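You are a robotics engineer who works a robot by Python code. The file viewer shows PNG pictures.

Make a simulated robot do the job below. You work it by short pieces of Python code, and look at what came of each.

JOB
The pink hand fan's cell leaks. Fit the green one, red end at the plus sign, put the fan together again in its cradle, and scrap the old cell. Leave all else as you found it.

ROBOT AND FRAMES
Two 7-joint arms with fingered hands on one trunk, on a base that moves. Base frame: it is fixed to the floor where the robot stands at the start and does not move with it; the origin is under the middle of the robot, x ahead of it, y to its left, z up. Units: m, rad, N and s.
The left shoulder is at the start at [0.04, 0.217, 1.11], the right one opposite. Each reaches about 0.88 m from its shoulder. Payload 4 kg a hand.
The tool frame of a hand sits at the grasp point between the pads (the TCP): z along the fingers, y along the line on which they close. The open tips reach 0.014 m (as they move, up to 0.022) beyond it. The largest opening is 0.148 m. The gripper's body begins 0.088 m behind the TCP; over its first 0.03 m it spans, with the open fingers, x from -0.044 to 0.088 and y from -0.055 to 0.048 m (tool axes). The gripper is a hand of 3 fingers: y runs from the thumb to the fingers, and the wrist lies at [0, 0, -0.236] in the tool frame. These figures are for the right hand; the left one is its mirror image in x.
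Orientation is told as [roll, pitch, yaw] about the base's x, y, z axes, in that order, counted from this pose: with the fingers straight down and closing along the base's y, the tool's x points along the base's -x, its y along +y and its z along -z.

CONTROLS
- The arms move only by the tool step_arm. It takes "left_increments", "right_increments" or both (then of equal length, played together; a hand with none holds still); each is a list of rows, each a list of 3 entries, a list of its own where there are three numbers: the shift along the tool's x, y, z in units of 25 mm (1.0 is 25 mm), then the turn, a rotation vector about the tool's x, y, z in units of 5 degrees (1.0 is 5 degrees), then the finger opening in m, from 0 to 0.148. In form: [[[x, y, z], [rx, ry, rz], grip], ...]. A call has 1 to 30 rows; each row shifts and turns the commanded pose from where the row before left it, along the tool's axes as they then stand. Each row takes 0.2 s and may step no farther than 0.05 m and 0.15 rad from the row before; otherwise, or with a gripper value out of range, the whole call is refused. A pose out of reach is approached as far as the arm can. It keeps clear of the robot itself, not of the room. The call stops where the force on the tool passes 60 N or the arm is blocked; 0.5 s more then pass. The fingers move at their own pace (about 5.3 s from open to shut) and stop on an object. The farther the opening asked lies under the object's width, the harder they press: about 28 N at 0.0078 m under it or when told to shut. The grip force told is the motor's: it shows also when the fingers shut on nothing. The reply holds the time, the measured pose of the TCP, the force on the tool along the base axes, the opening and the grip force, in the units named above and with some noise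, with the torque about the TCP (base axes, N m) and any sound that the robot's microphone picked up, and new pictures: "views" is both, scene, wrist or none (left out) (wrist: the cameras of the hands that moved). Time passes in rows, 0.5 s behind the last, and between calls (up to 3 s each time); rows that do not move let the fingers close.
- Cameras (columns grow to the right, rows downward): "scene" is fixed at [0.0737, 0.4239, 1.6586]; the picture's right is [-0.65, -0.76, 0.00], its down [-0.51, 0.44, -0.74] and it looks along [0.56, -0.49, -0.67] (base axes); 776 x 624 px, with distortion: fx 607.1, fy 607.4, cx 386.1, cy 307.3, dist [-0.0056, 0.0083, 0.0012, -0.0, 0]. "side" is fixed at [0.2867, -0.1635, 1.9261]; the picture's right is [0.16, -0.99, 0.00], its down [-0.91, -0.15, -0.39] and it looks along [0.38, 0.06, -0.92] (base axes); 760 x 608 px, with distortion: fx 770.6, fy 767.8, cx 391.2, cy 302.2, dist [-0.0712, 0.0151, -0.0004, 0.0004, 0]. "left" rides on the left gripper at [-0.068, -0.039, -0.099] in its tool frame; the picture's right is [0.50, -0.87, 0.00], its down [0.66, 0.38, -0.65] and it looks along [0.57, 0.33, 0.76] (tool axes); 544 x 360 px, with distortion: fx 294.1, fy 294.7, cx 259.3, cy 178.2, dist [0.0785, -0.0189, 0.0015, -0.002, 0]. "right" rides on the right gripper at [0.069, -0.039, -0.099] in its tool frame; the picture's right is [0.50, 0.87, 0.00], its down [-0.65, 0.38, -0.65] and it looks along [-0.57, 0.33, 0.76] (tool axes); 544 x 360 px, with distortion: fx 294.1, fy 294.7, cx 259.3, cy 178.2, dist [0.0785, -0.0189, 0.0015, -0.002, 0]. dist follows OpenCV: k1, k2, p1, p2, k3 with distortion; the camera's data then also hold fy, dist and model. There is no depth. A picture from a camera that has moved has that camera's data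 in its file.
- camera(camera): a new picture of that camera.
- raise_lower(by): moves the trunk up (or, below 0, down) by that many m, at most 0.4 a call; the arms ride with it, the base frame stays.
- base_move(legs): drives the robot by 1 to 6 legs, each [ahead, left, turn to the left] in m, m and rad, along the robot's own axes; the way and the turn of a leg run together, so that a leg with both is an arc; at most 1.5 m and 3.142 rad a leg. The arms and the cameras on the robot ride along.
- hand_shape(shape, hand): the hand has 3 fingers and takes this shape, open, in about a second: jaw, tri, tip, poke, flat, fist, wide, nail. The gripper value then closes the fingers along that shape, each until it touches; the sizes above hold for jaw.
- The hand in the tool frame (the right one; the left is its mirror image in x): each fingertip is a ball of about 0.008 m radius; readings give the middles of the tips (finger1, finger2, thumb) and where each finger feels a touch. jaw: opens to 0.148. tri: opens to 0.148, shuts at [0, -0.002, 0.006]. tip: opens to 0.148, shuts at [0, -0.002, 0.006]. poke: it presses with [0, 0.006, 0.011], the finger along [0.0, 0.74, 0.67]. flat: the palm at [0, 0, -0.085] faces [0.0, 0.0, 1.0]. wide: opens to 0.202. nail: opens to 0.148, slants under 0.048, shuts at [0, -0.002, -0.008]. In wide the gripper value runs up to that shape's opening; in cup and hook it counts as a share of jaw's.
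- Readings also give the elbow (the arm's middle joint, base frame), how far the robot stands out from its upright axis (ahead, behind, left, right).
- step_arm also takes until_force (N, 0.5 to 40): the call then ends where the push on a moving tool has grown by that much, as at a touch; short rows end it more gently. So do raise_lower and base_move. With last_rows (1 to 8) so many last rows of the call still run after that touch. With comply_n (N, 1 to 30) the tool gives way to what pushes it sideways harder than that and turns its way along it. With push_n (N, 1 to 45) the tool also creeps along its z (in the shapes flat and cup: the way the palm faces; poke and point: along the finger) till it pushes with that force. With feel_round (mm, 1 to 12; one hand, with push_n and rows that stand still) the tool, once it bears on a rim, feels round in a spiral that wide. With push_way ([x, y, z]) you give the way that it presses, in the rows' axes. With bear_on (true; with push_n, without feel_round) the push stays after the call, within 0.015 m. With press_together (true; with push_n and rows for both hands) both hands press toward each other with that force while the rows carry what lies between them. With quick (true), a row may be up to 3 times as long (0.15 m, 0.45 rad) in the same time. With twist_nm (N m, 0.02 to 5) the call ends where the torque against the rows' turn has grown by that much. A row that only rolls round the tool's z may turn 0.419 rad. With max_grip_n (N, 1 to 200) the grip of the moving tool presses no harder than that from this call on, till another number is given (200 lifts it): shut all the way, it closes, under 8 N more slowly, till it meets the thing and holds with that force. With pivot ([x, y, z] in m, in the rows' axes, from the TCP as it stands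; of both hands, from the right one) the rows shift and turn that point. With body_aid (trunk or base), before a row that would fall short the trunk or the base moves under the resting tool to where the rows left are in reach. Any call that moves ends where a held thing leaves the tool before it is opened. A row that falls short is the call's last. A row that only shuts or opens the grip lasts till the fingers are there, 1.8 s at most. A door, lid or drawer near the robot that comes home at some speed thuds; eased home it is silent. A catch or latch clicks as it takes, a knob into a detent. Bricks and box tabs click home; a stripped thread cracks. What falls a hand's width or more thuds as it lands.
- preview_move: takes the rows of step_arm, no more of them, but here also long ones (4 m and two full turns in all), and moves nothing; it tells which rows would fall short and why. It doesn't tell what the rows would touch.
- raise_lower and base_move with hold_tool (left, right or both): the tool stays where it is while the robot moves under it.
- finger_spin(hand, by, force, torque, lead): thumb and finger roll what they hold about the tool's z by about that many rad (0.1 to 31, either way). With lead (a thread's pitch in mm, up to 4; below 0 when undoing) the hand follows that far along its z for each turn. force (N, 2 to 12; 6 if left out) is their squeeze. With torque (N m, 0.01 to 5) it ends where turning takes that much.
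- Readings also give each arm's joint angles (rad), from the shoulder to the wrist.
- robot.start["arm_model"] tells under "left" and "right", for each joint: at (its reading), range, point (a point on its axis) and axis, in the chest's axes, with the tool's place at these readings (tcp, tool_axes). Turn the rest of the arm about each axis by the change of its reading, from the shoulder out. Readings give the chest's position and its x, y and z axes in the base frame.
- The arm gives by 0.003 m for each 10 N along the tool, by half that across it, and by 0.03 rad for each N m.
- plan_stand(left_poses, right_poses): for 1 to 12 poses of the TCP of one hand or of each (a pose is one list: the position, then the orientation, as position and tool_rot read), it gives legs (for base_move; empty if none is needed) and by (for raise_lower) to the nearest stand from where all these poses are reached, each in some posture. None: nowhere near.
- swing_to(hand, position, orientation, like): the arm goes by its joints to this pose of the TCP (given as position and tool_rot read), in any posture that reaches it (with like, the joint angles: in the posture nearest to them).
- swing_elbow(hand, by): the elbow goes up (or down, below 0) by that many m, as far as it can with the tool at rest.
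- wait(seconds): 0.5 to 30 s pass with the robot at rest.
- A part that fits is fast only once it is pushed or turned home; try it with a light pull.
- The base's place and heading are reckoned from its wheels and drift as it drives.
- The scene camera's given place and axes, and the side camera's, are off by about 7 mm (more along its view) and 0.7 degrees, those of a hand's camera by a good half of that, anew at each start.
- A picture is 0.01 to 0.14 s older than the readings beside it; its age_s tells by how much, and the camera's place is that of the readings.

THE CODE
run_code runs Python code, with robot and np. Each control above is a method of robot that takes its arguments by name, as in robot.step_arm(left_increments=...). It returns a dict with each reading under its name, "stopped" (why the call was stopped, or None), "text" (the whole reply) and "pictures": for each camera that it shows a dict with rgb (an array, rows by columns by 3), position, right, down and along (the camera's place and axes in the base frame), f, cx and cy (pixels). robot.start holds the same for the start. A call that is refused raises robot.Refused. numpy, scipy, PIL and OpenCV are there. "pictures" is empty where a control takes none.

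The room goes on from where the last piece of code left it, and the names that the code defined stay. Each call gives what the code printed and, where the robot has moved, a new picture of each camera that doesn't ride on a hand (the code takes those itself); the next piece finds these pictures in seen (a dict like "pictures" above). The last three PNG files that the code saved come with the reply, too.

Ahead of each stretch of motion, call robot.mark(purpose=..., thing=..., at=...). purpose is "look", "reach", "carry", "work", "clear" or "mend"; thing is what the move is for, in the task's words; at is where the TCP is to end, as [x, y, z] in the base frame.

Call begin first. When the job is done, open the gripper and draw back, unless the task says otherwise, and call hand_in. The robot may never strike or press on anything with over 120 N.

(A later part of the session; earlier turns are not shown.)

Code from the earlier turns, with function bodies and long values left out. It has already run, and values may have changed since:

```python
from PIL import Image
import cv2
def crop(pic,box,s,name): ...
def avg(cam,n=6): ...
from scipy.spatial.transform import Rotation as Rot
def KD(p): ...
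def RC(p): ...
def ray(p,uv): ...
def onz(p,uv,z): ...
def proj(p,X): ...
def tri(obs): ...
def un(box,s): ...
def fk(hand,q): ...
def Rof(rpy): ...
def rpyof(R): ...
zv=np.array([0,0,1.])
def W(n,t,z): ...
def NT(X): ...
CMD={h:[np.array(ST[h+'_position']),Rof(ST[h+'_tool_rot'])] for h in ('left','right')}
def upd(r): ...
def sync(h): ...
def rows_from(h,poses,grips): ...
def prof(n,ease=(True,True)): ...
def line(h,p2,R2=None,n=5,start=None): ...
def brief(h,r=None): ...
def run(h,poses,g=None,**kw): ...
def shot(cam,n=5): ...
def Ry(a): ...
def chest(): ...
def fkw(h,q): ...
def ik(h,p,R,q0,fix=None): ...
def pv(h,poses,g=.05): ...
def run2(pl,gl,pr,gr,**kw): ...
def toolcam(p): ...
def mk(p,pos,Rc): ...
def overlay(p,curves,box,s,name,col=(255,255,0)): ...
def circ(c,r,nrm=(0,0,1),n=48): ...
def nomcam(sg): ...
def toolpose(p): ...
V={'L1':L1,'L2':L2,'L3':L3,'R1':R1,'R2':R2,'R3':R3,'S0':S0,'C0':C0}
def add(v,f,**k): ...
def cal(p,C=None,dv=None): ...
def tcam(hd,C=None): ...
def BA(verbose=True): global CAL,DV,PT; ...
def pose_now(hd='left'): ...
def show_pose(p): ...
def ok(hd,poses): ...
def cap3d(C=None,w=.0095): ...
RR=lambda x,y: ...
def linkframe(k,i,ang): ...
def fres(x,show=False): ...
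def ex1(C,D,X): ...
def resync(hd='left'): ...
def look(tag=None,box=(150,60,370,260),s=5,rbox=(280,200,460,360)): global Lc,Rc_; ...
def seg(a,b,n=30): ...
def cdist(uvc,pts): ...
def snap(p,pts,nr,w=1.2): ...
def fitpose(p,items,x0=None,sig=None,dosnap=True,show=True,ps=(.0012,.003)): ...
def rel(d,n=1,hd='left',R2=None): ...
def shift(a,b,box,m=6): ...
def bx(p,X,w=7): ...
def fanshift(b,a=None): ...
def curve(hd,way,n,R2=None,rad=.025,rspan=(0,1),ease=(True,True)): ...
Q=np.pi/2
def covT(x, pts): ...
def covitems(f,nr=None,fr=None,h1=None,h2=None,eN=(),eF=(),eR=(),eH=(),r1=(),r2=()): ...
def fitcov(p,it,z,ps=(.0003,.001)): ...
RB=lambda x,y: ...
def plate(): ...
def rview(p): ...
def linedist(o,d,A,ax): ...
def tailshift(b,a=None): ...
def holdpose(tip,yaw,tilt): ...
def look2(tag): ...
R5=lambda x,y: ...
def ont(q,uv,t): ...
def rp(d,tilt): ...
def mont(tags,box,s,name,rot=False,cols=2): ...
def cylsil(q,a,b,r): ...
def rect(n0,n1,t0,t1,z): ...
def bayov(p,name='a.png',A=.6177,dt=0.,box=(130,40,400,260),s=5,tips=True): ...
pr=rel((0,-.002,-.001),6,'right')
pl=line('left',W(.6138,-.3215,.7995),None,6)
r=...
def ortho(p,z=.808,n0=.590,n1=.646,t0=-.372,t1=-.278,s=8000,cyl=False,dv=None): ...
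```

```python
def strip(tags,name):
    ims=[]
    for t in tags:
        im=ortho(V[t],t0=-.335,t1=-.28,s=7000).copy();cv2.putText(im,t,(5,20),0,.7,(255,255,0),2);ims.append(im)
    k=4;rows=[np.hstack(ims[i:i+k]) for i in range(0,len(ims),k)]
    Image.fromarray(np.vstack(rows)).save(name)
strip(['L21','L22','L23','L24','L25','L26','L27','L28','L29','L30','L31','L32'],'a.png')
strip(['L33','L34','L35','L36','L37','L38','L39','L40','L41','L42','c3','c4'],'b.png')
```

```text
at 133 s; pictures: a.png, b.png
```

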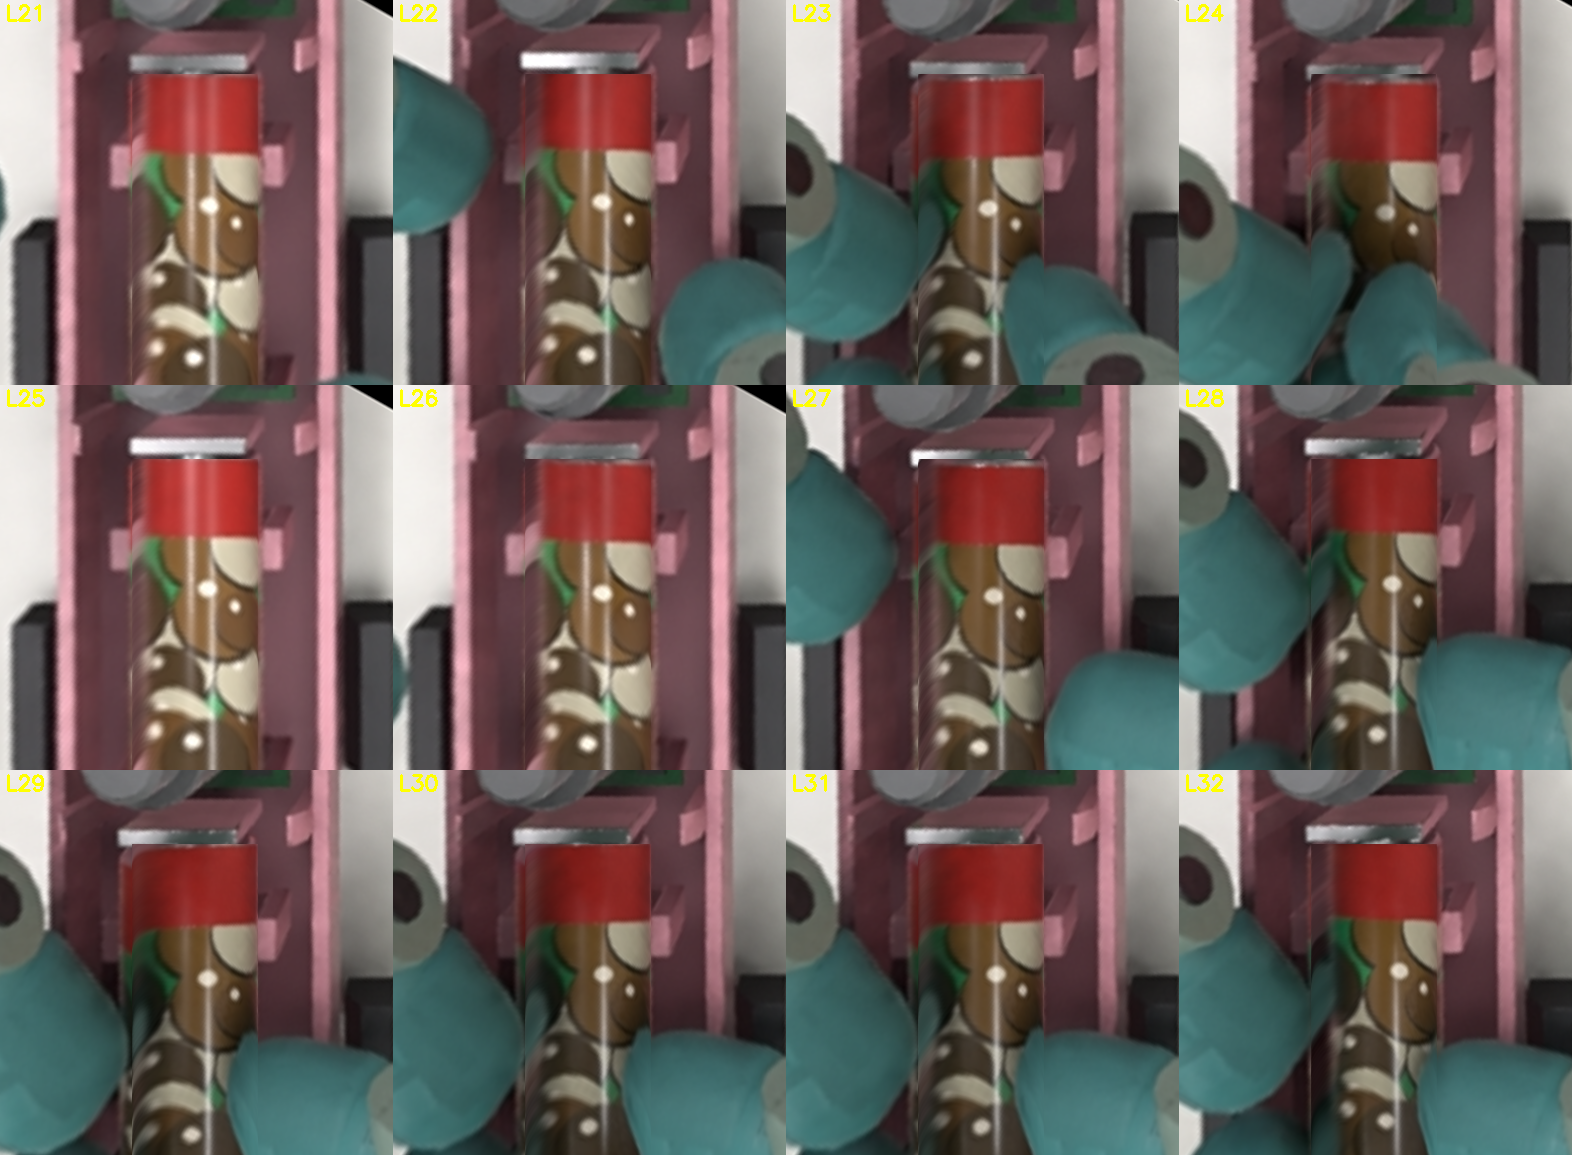

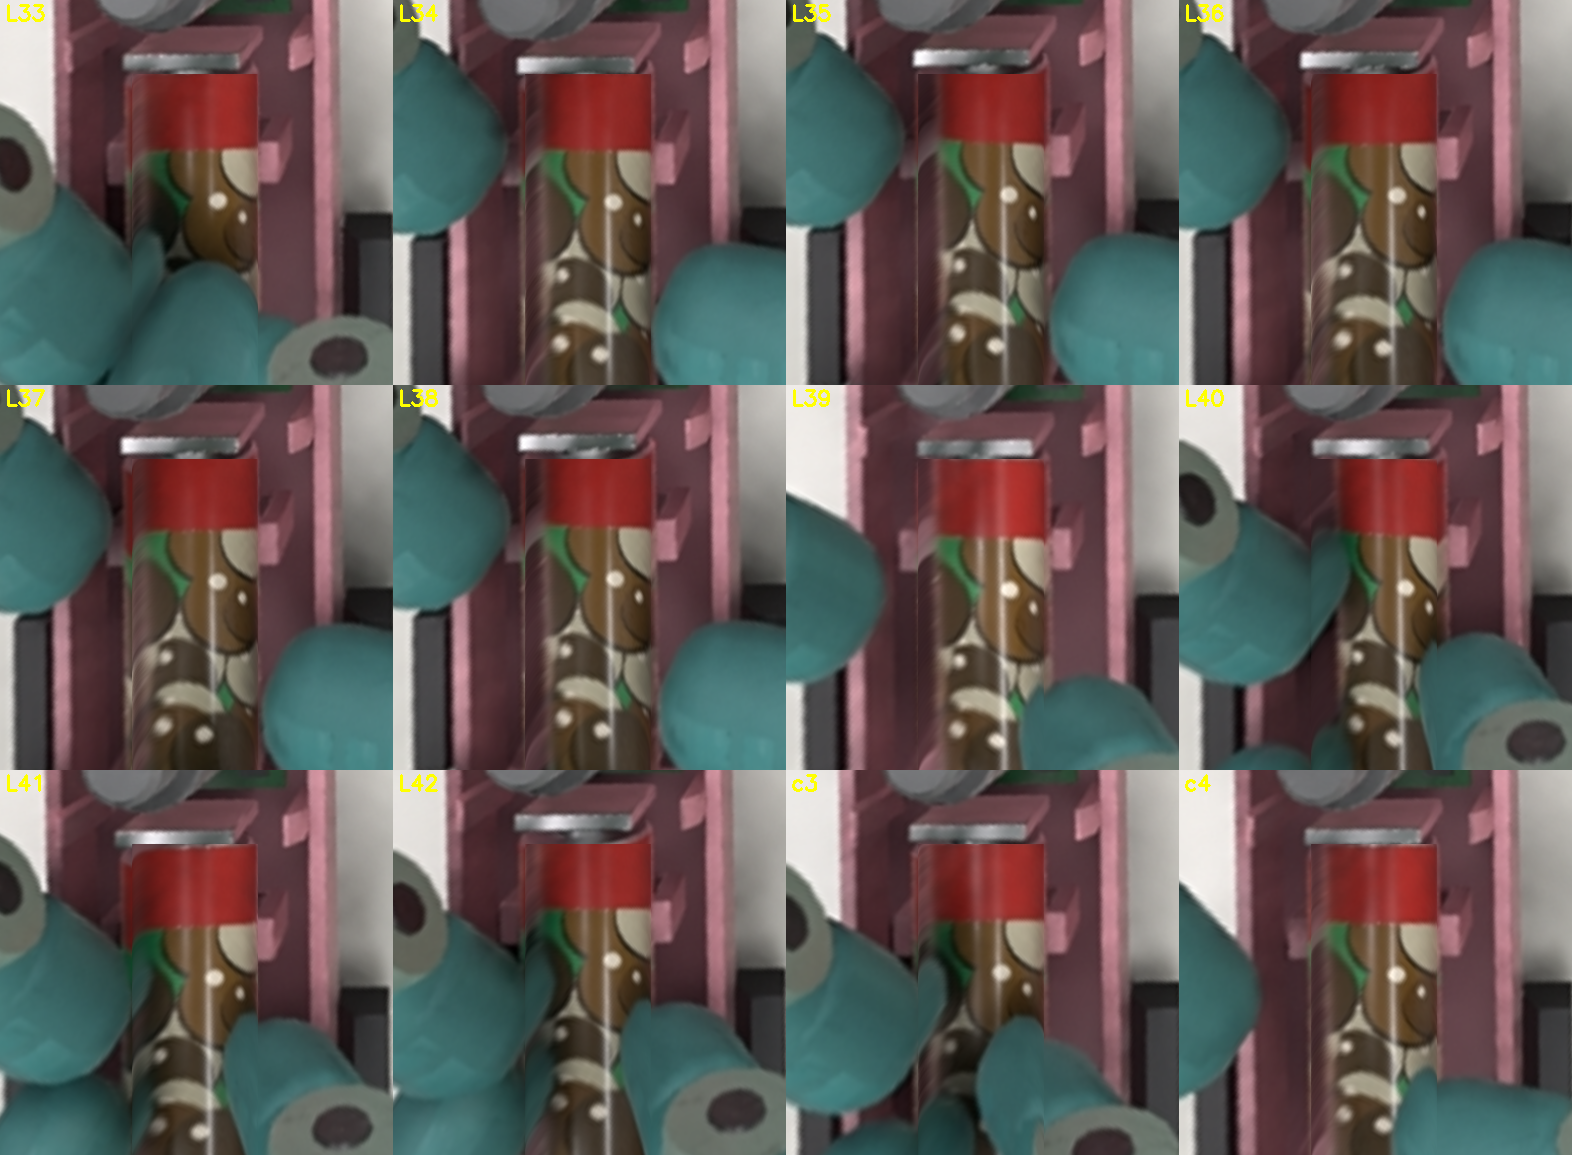

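```python
def Rt(a,yaw=Q+.006): return Rot.from_rotvec(W(0,1,0)*a).as_matrix()@Ry(yaw)
print(rpyof(CMD['left'][1]),rpyof(Rt(0)))
robot.mark(purpose='mend',thing='old cell',at=list(W(.608,-.3215,.801)))
pl=ok('left',line('left',W(.6109,-.3215,.7978),Rt(.087),6))
pr=rel((0,-.001,-.0035),6,'right')
r=run2(pl,.026,pr,.148,max_grip_n=40)
print(r['left_fingertips'],r['right_fingertips'])
robot.mark(purpose='work',thing='old cell',at=list(W(.607,-.3215,.801)))
r=run('left',rel((-.007,0,0),4),.026)
print(r['left_fingertips'],NT(r['right_contact_force']).round(1))
look2('c9')
```

```text
[0.     0.     1.3888] [0.     0.     1.3888]
left t 135.8 ntz [ 0.6128 -0.3215  0.8012] cmd [ 0.6109 -0.3215  0.7978] rot [0.075, 0.001, 1.387] F [3.4 0.2 8.4] M [ 0.02 -0.23 -0.01] w 0.026 gf 4.3 stop None
right t 135.8 ntz [ 0.602  -0.4443  0.8038] cmd [ 0.6033 -0.4355  0.809 ] rot [0.074, -0.138, 0.652] F [ -2.8 -18.9  19. ] M [ 1.65 -0.31 -0.11] w 0.1481 gf 0.0 stop None
    {'left_touch': [[-0.012, 0.0038, -0.0028], [0.0123, 0.0048, -0.0035], [-0.0009, -0.0187, -0.0031]], 'right_touch': [None, [-0.0759, 0.046, 0.0113], None], "left joints allow a turn about the tool's z of": [4.189, -2.269], "right joints allow a turn about the tool's z of": [3.142, -1.571]}
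[[-0.014, 0.0097, -0.0099], [0.0145, 0.0101, -0.0097], [-0.0003, -0.0194, -0.0101]] [[0.0709, 0.0408, 0.0063], [-0.0714, 0.0418, 0.0053], [0.0003, -0.0818, 0.0059]]
left t 137.5 ntz [ 0.6119 -0.3213  0.8033] cmd [ 0.6039 -0.3215  0.7978] rot [0.065, 0.005, 1.391] F [ 3.  -1.6  3.8] M [-0.   -0.1  -0.03] w 0.0249 gf 0.0 stop stopped in row 4 (left hand): the held thing left the tool; the commanded pose is now the measured one
    {'left_touch': [None, None, [-0.0014, -0.0195, -0.0013]], 'right_touch': [None, [-0.0758, 0.0509, 0.01], None], "left joints allow a turn about the tool's z of": [4.189, -2.269], 'stopped in row 4 (left hand)': 'the held thing left the tool; the commanded pose is now the measured one'}
[[-0.0178, 0.0094, -0.0085], [0.0175, 0.01, -0.0082], [0.0002, -0.0205, -0.0073]] [-1.6 -3.8  0.5]
pose [ 0.611  -0.3215  0.8018] [0.0644 0.0046 1.5773] cmd [ 0.6039 -0.3215  0.7978]
tips [[-0.0178, 0.0094, -0.0085], [0.0175, 0.01, -0.0082], [0.0002, -0.0205, -0.0073]]
at 137 s; pictures: scene, side, a.png, b.png
```

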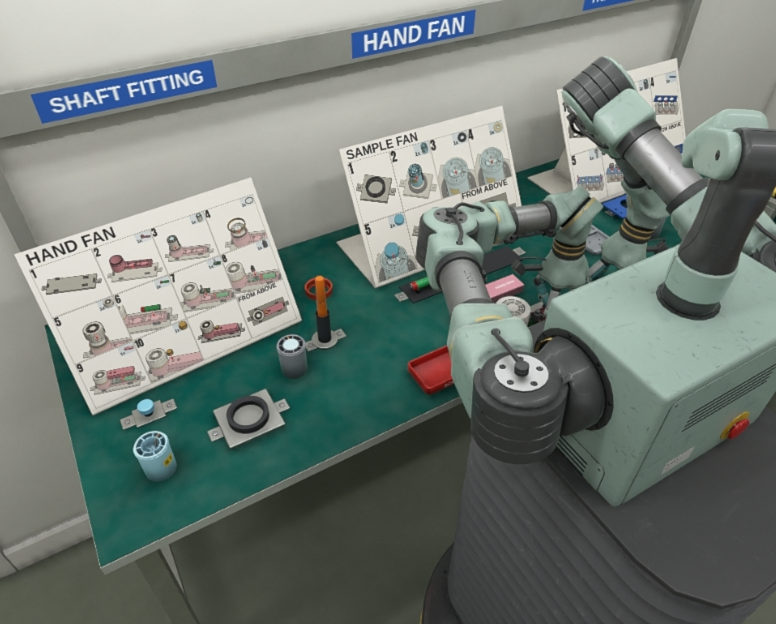

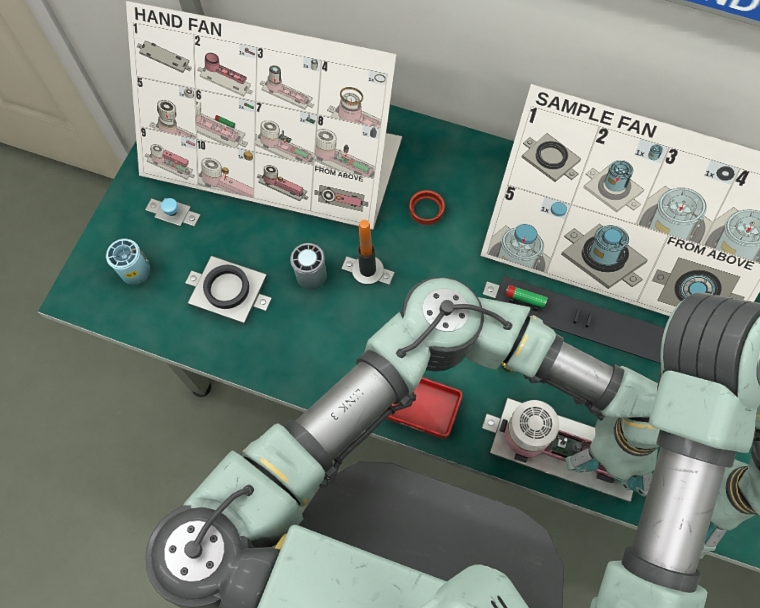

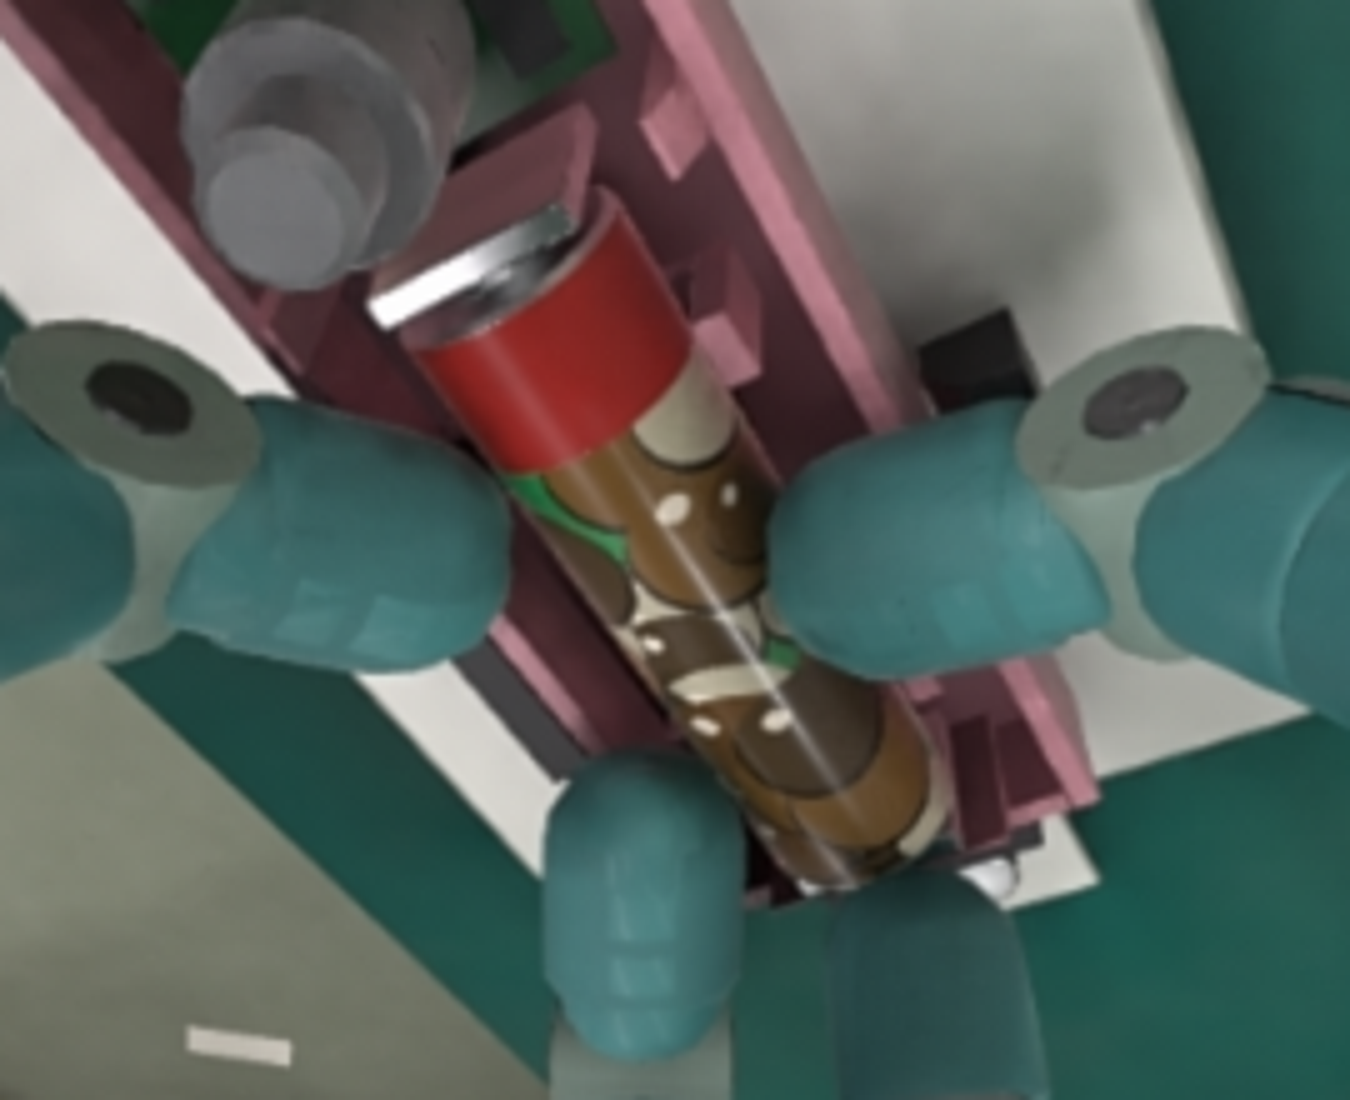

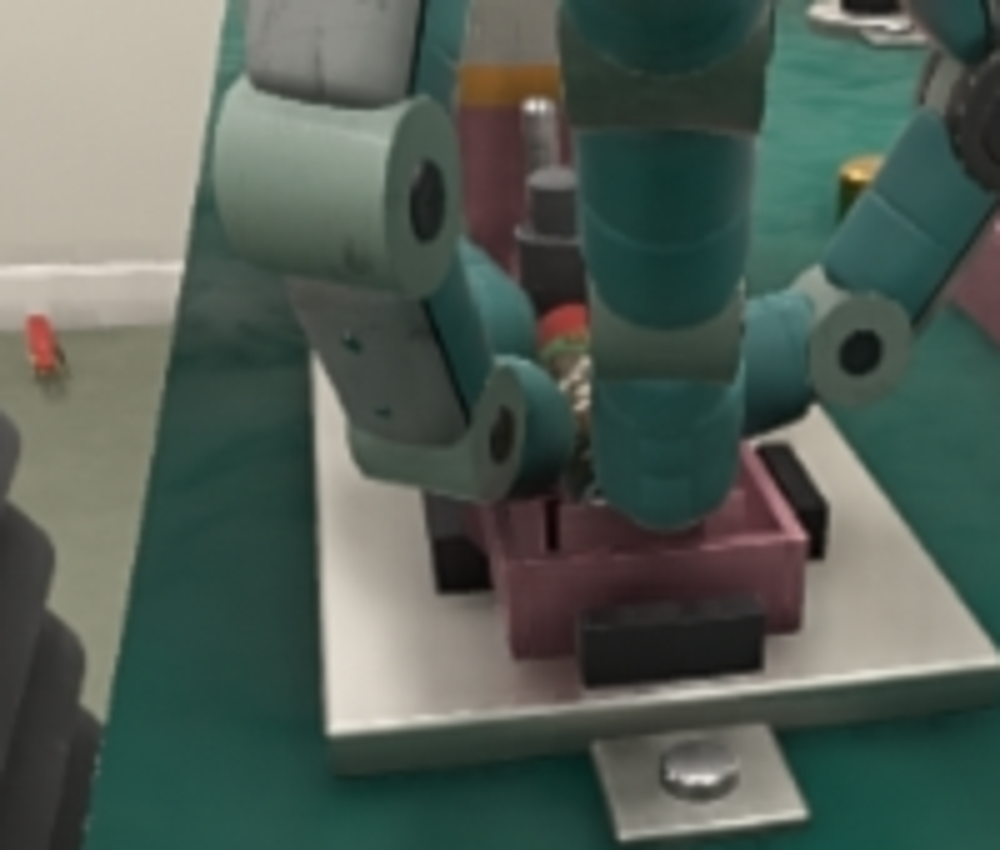

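```python
def meanpose(hd,n=6):
    ps=[pose_now(hd) for _ in range(n)]
    return [np.mean([p[0] for p in ps],0),Rot.from_matrix([p[1] for p in ps]).mean().as_matrix()]
CMD['left']=meanpose('left');CMD['right']=meanpose('right')
CMD['left'][0]+=W(-.0005,0,-.0015)
for h in CMD: print(h,NT(CMD[h][0]),rpyof(CMD[h][1]))
robot.mark(purpose='work',thing='old cell',at=list(W(.607,-.3215,.801)))
r=run('right',ok('right',rel((0,.004,-.0115),4,'right')),.148)
r=run('left',rel((-.0065,0,-.002),4),.026)
print(r['left_fingertips'],NT(r['right_contact_force']).round(1))
look2('c10')
```

```text
left [ 0.6105 -0.3215  0.8003] [0.0644 0.0046 1.3893]
right [ 0.6032 -0.445   0.8039] [ 0.0807 -0.1469  0.6528]
right t 138.6 ntz [ 0.6025 -0.4442  0.7999] cmd [ 0.6032 -0.441   0.7924] rot [0.084, -0.169, 0.649] F [ -3.4 -11.9  17.7] M [ 1.22 -0.44 -0.02] w 0.1473 gf 0.1 stop None
    {'left_touch': [None, None, [-0.0025, -0.0199, -0.0014]], 'right_touch': [None, [-0.0767, 0.047, 0.0104], [0.0035, -0.0882, 0.0126]], "right joints allow a turn about the tool's z of": [3.142, -1.571]}
left t 139.9 ntz [ 0.6073 -0.3229  0.8037] cmd [ 0.604  -0.3215  0.7983] rot [0.056, 0.005, 1.394] F [ 9.4 -1.   6.8] M [-0.01 -0.18 -0.04] w 0.0275 gf 0.1 stop None
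    {'left_touch': [None, None, [-0.002, -0.022, -0.0009]], 'right_touch': [None, [-0.0755, 0.0462, 0.0115], [0.0048, -0.0872, 0.0122]], "left joints allow a turn about the tool's z of": [4.189, -2.269]}
[[-0.0178, 0.0094, -0.0085], [0.0175, 0.01, -0.0082], [0.0001, -0.0241, -0.0077]] [ -2.9 -12.7  19.4]
pose [ 0.6066 -0.3214  0.8024] [0.057  0.0032 1.5807] cmd [ 0.604  -0.3215  0.7983]
tips [[-0.0178, 0.0094, -0.0085], [0.0175, 0.01, -0.0082], [0.0001, -0.0241, -0.0077]]
at 140 s; pictures: scene, side, a.png, b.png
```

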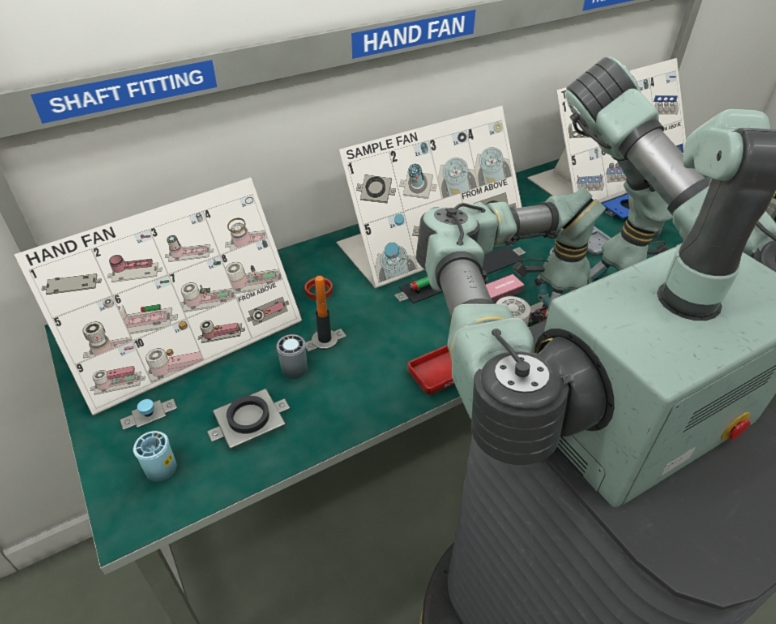

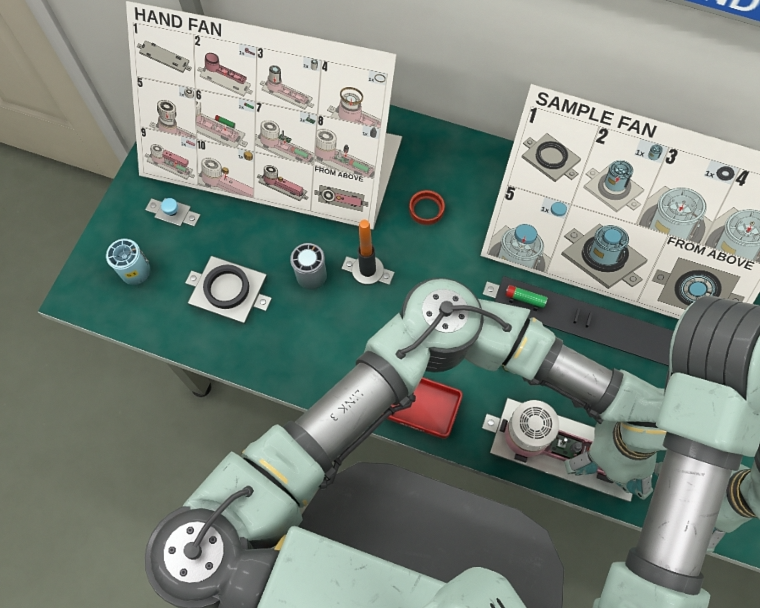

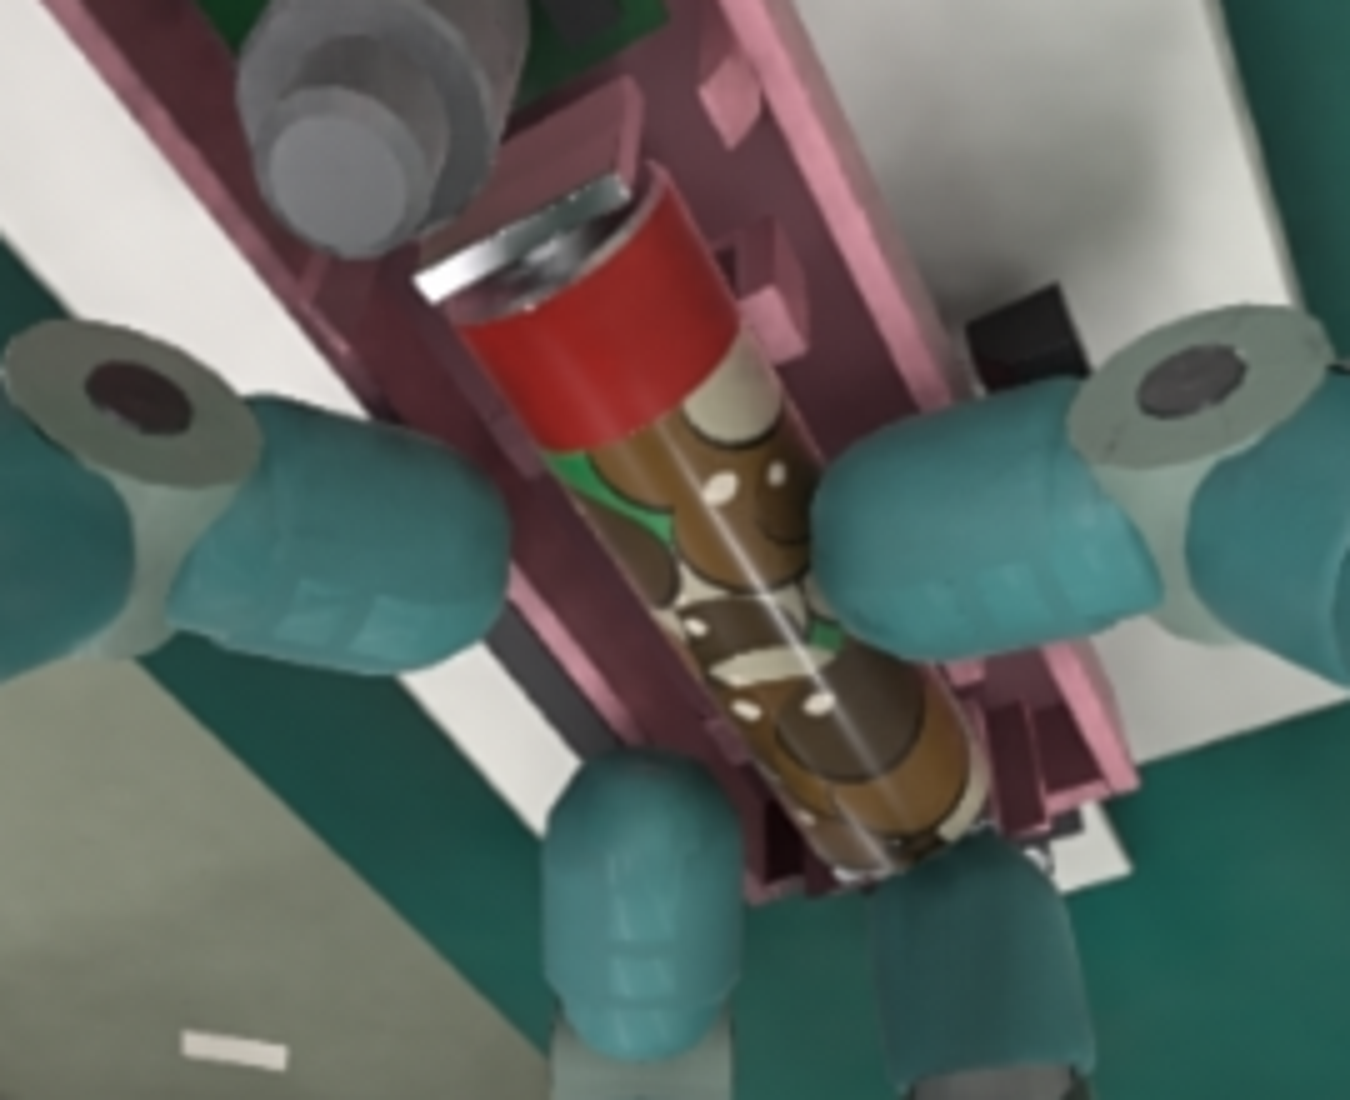

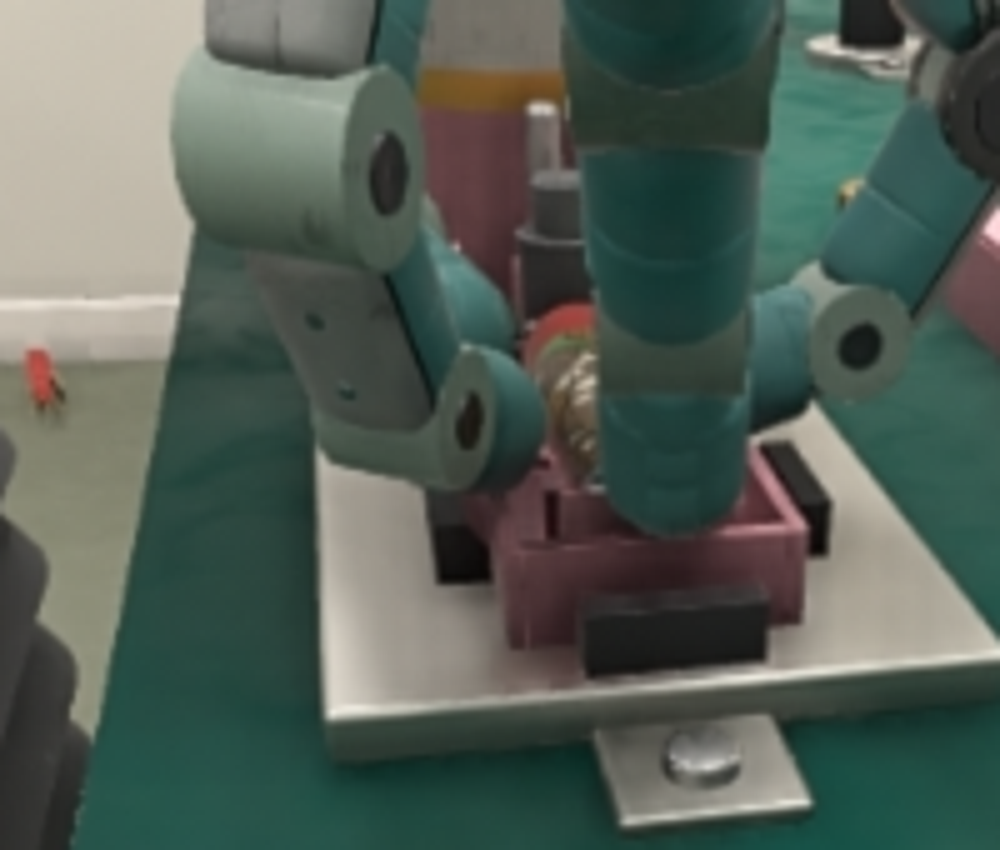

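```python
def pivot_line(hd,piv_tool,rv,d,n):
    p,R=CMD[hd];c=p+R@np.array(piv_tool);out=[]
    for s in prof(n):
        R2=Rot.from_rotvec(np.array(rv)*s).as_matrix()@R;out.append((c+np.array(d)*s-R2@np.array(piv_tool),R2))
    return out
az=np.pi/6+.85;dd=W(np.cos(az),np.sin(az),0)
pr=ok('right',pivot_line('right',[-.074,.044,.011],-np.cross(dd,zv)*.05,W(0,0,-.0015),5))
pl=rel((-.005,0,0),5)
r=run2(pl,.018,pr,.148)
print(r['left_fingertips'],r['right_fingertips'])
look2('c11')
```

```text
left t 142.0 ntz [ 0.6105 -0.3211  0.804 ] cmd [ 0.599  -0.3215  0.7983] rot [0.045, 0.009, 1.396] F [11.6 -2.6  0.8] M [ 0.01 -0.01 -0.04] w 0.0166 gf 0.1 stop stopped in row 5 (left hand): the held thing left the tool; the commanded pose is now the measured one
right t 142.0 ntz [ 0.6044 -0.4413  0.8026] cmd [ 0.6032 -0.4411  0.7953] rot [0.085, -0.161, 0.655] F [-0.1 -1.1  2.5] M [ 0.15 -0.01 -0.03] w 0.1475 gf 0.0 stop stopped in row 5 (left hand): the held thing left the tool; the commanded pose is now the measured one
    {'left_touch': [[-0.0125, 0.0036, -0.001], [0.0123, 0.0035, 0.0003], [-0.0027, -0.0143, 0.0017]], 'right_touch': [None, [-0.0734, 0.044, 0.0127], None], "left joints allow a turn about the tool's z of": [4.189, -2.094], "right joints allow a turn about the tool's z of": [3.142, -1.571], 'stopped in row 5 (left hand)': 'the held thing left the tool; the commanded pose is now the measured one'}
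[[-0.0139, 0.009, -0.0081], [0.0151, 0.0091, -0.0088], [0.0003, -0.0188, -0.0051]] [[0.0709, 0.0408, 0.0063], [-0.0702, 0.0393, 0.0063], [-0.0001, -0.0818, 0.0064]]
pose [ 0.6113 -0.3214  0.8044] [0.0427 0.0082 1.5846] cmd [ 0.599  -0.3215  0.7983]
tips [[-0.0139, 0.009, -0.0081], [0.0151, 0.0091, -0.0088], [0.0003, -0.0188, -0.0051]]
at 142 s; pictures: scene, side, a.png, b.png
```

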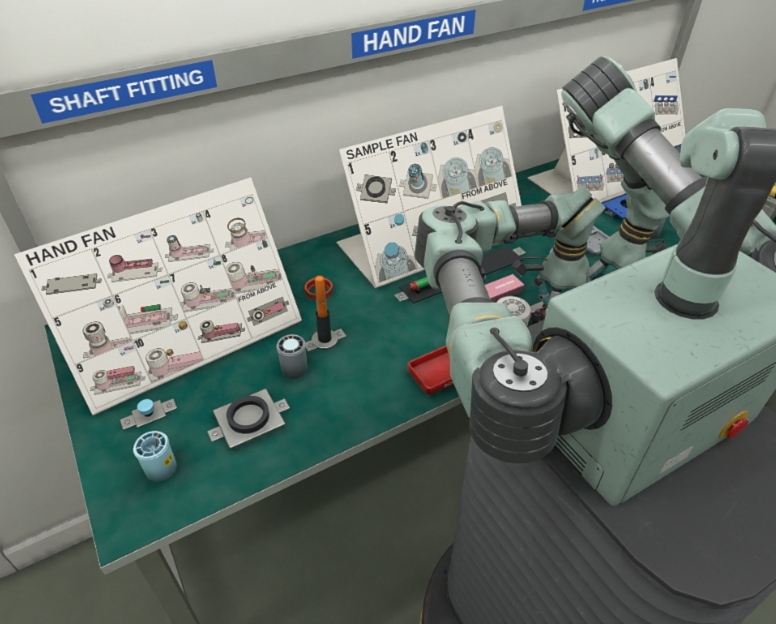

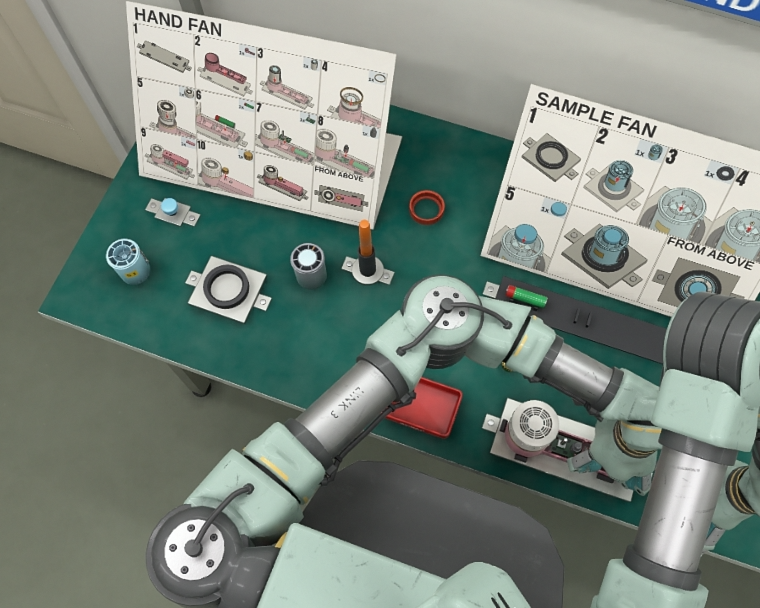

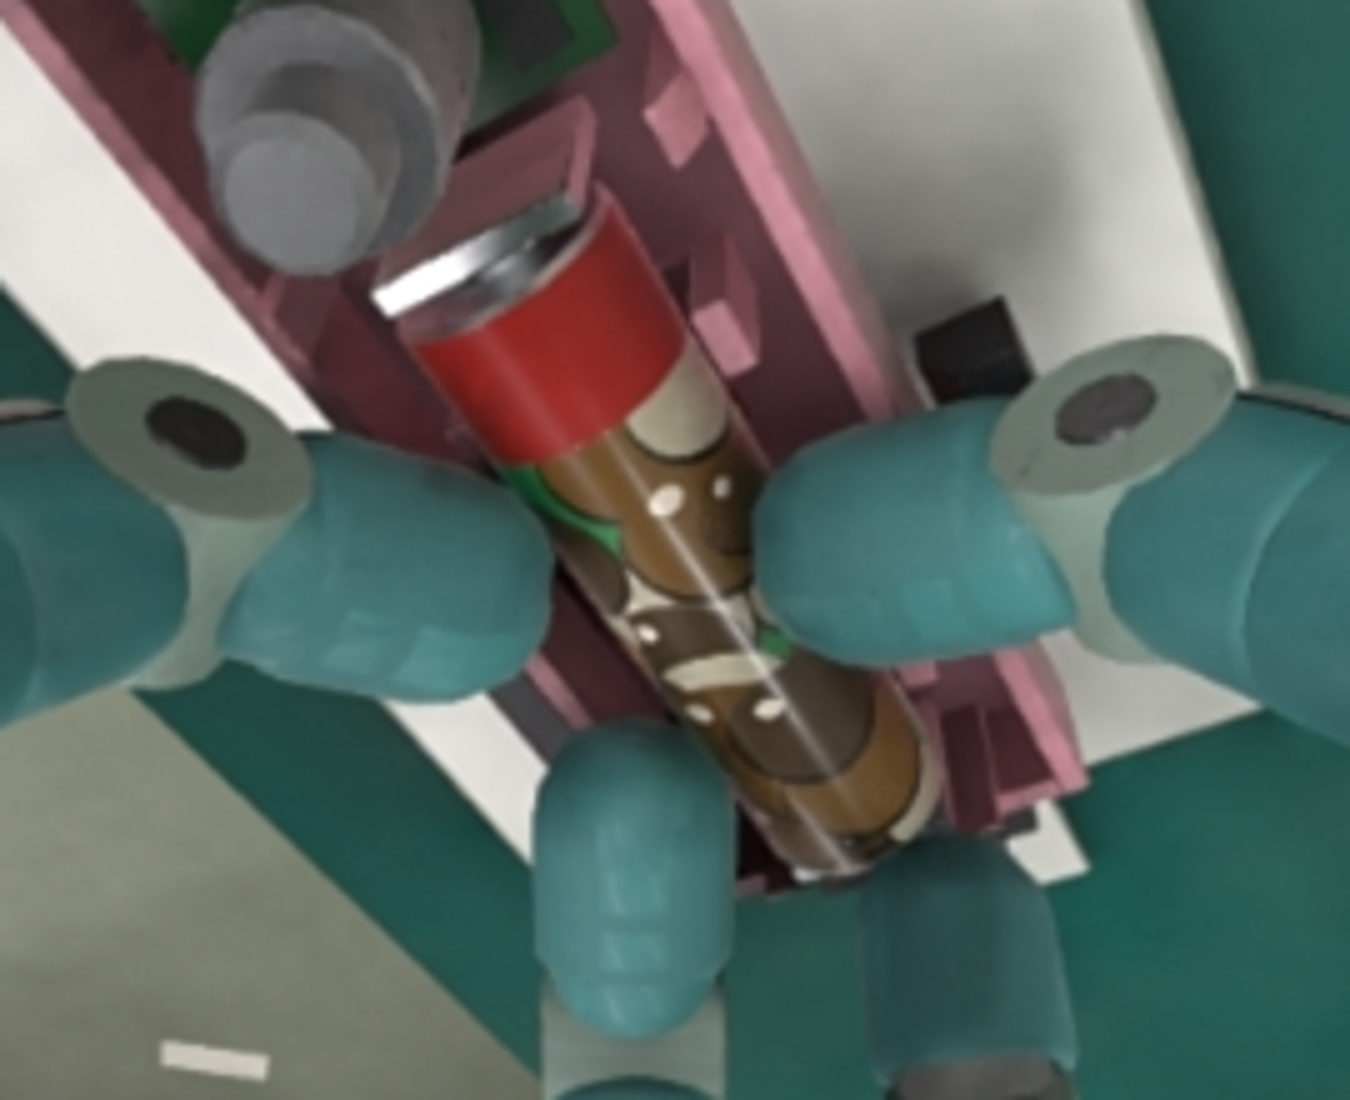

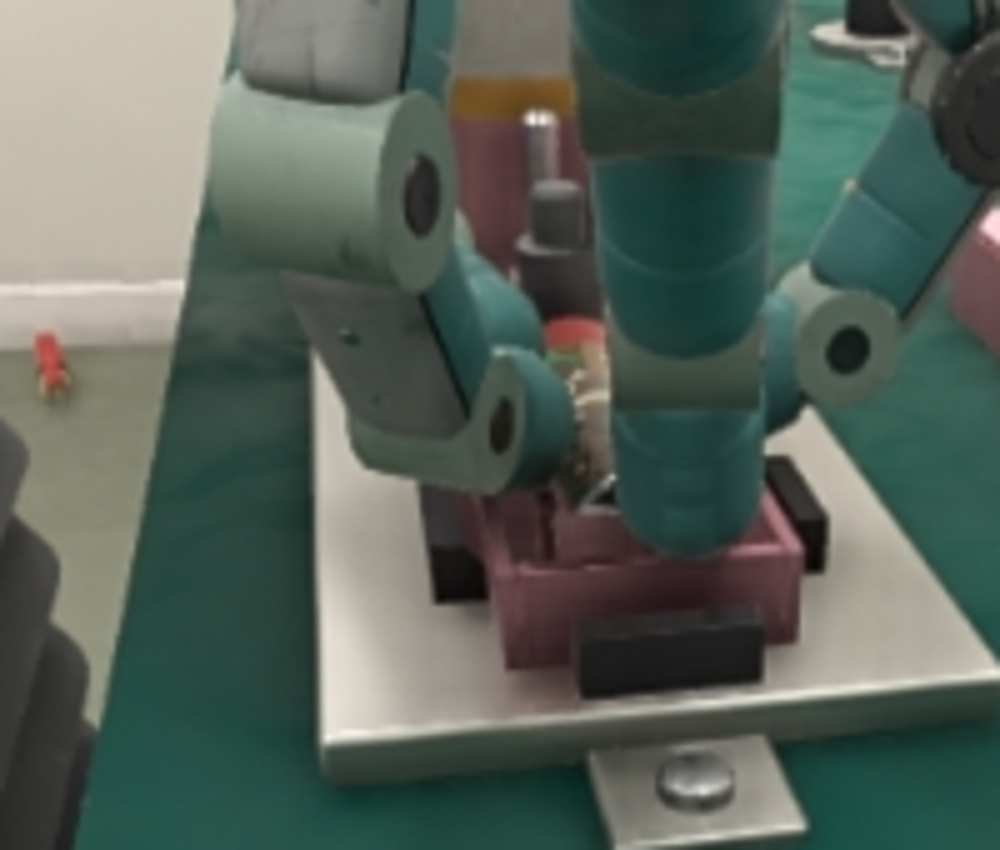

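```python
CMD['left']=meanpose('left');CMD['right']=meanpose('right')
CMD['left'][0]+=W(-.003,0,-.001)
pr=ok('right',pivot_line('right',[-.074,.044,.011],-np.cross(dd,zv)*.06,W(0,.0035,-.010),5))
r=run('right',pr,.148)
r=run('left',rel((-.006,0,-.001),4),.018)
print(r['left_fingertips'],r['right_fingertips'],NT(r['right_contact_force']).round(1))
look2('c12')
```

```text
right t 143.6 ntz [ 0.6046 -0.4424  0.8053] cmd [ 0.6042 -0.4383  0.7993] rot [0.062, -0.139, 0.649] F [  0.2 -12.4  16.6] M [ 1.54 -0.26 -0.19] w 0.1474 gf 0.1 stop None
    {'left_touch': [[-0.0126, 0.0035, 0.0002], [0.0126, 0.0025, -0.0002], [-0.0021, -0.0139, 0.0011]], 'right_touch': [None, [-0.0753, 0.0464, 0.0125], None], "right joints allow a turn about the tool's z of": [2.443, -1.571]}
left t 144.9 ntz [ 0.6094 -0.3218  0.803 ] cmd [ 0.6023 -0.3214  0.8024] rot [0.039, 0.008, 1.399] F [21.5 -1.7  1.5] M [ 0.02  0.01 -0.15] w 0.0183 gf 0.0 stop None
    {'left_touch': [[-0.0115, 0.0021, -0.0007], [0.0128, 0.0018, 0.0002], [-0.0032, -0.0147, 0.0005]], 'right_touch': [None, [-0.0736, 0.0466, 0.0111], None], "left joints allow a turn about the tool's z of": [4.189, -2.094]}
[[-0.0139, 0.009, -0.0081], [0.0151, 0.0091, -0.0088], [0.0002, -0.0208, -0.0073]] [[0.0709, 0.0408, 0.0063], [-0.0708, 0.0411, 0.006], [-0.0001, -0.0818, 0.0064]] [ -0.4 -12.1  18.2]
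pose [ 0.609  -0.3204  0.8028] [0.0384 0.0093 1.5841] cmd [ 0.6023 -0.3214  0.8024]
tips [[-0.0139, 0.009, -0.0081], [0.0151, 0.0091, -0.0088], [0.0002, -0.0208, -0.0073]]
at 145 s; pictures: scene, side, a.png, b.png
```

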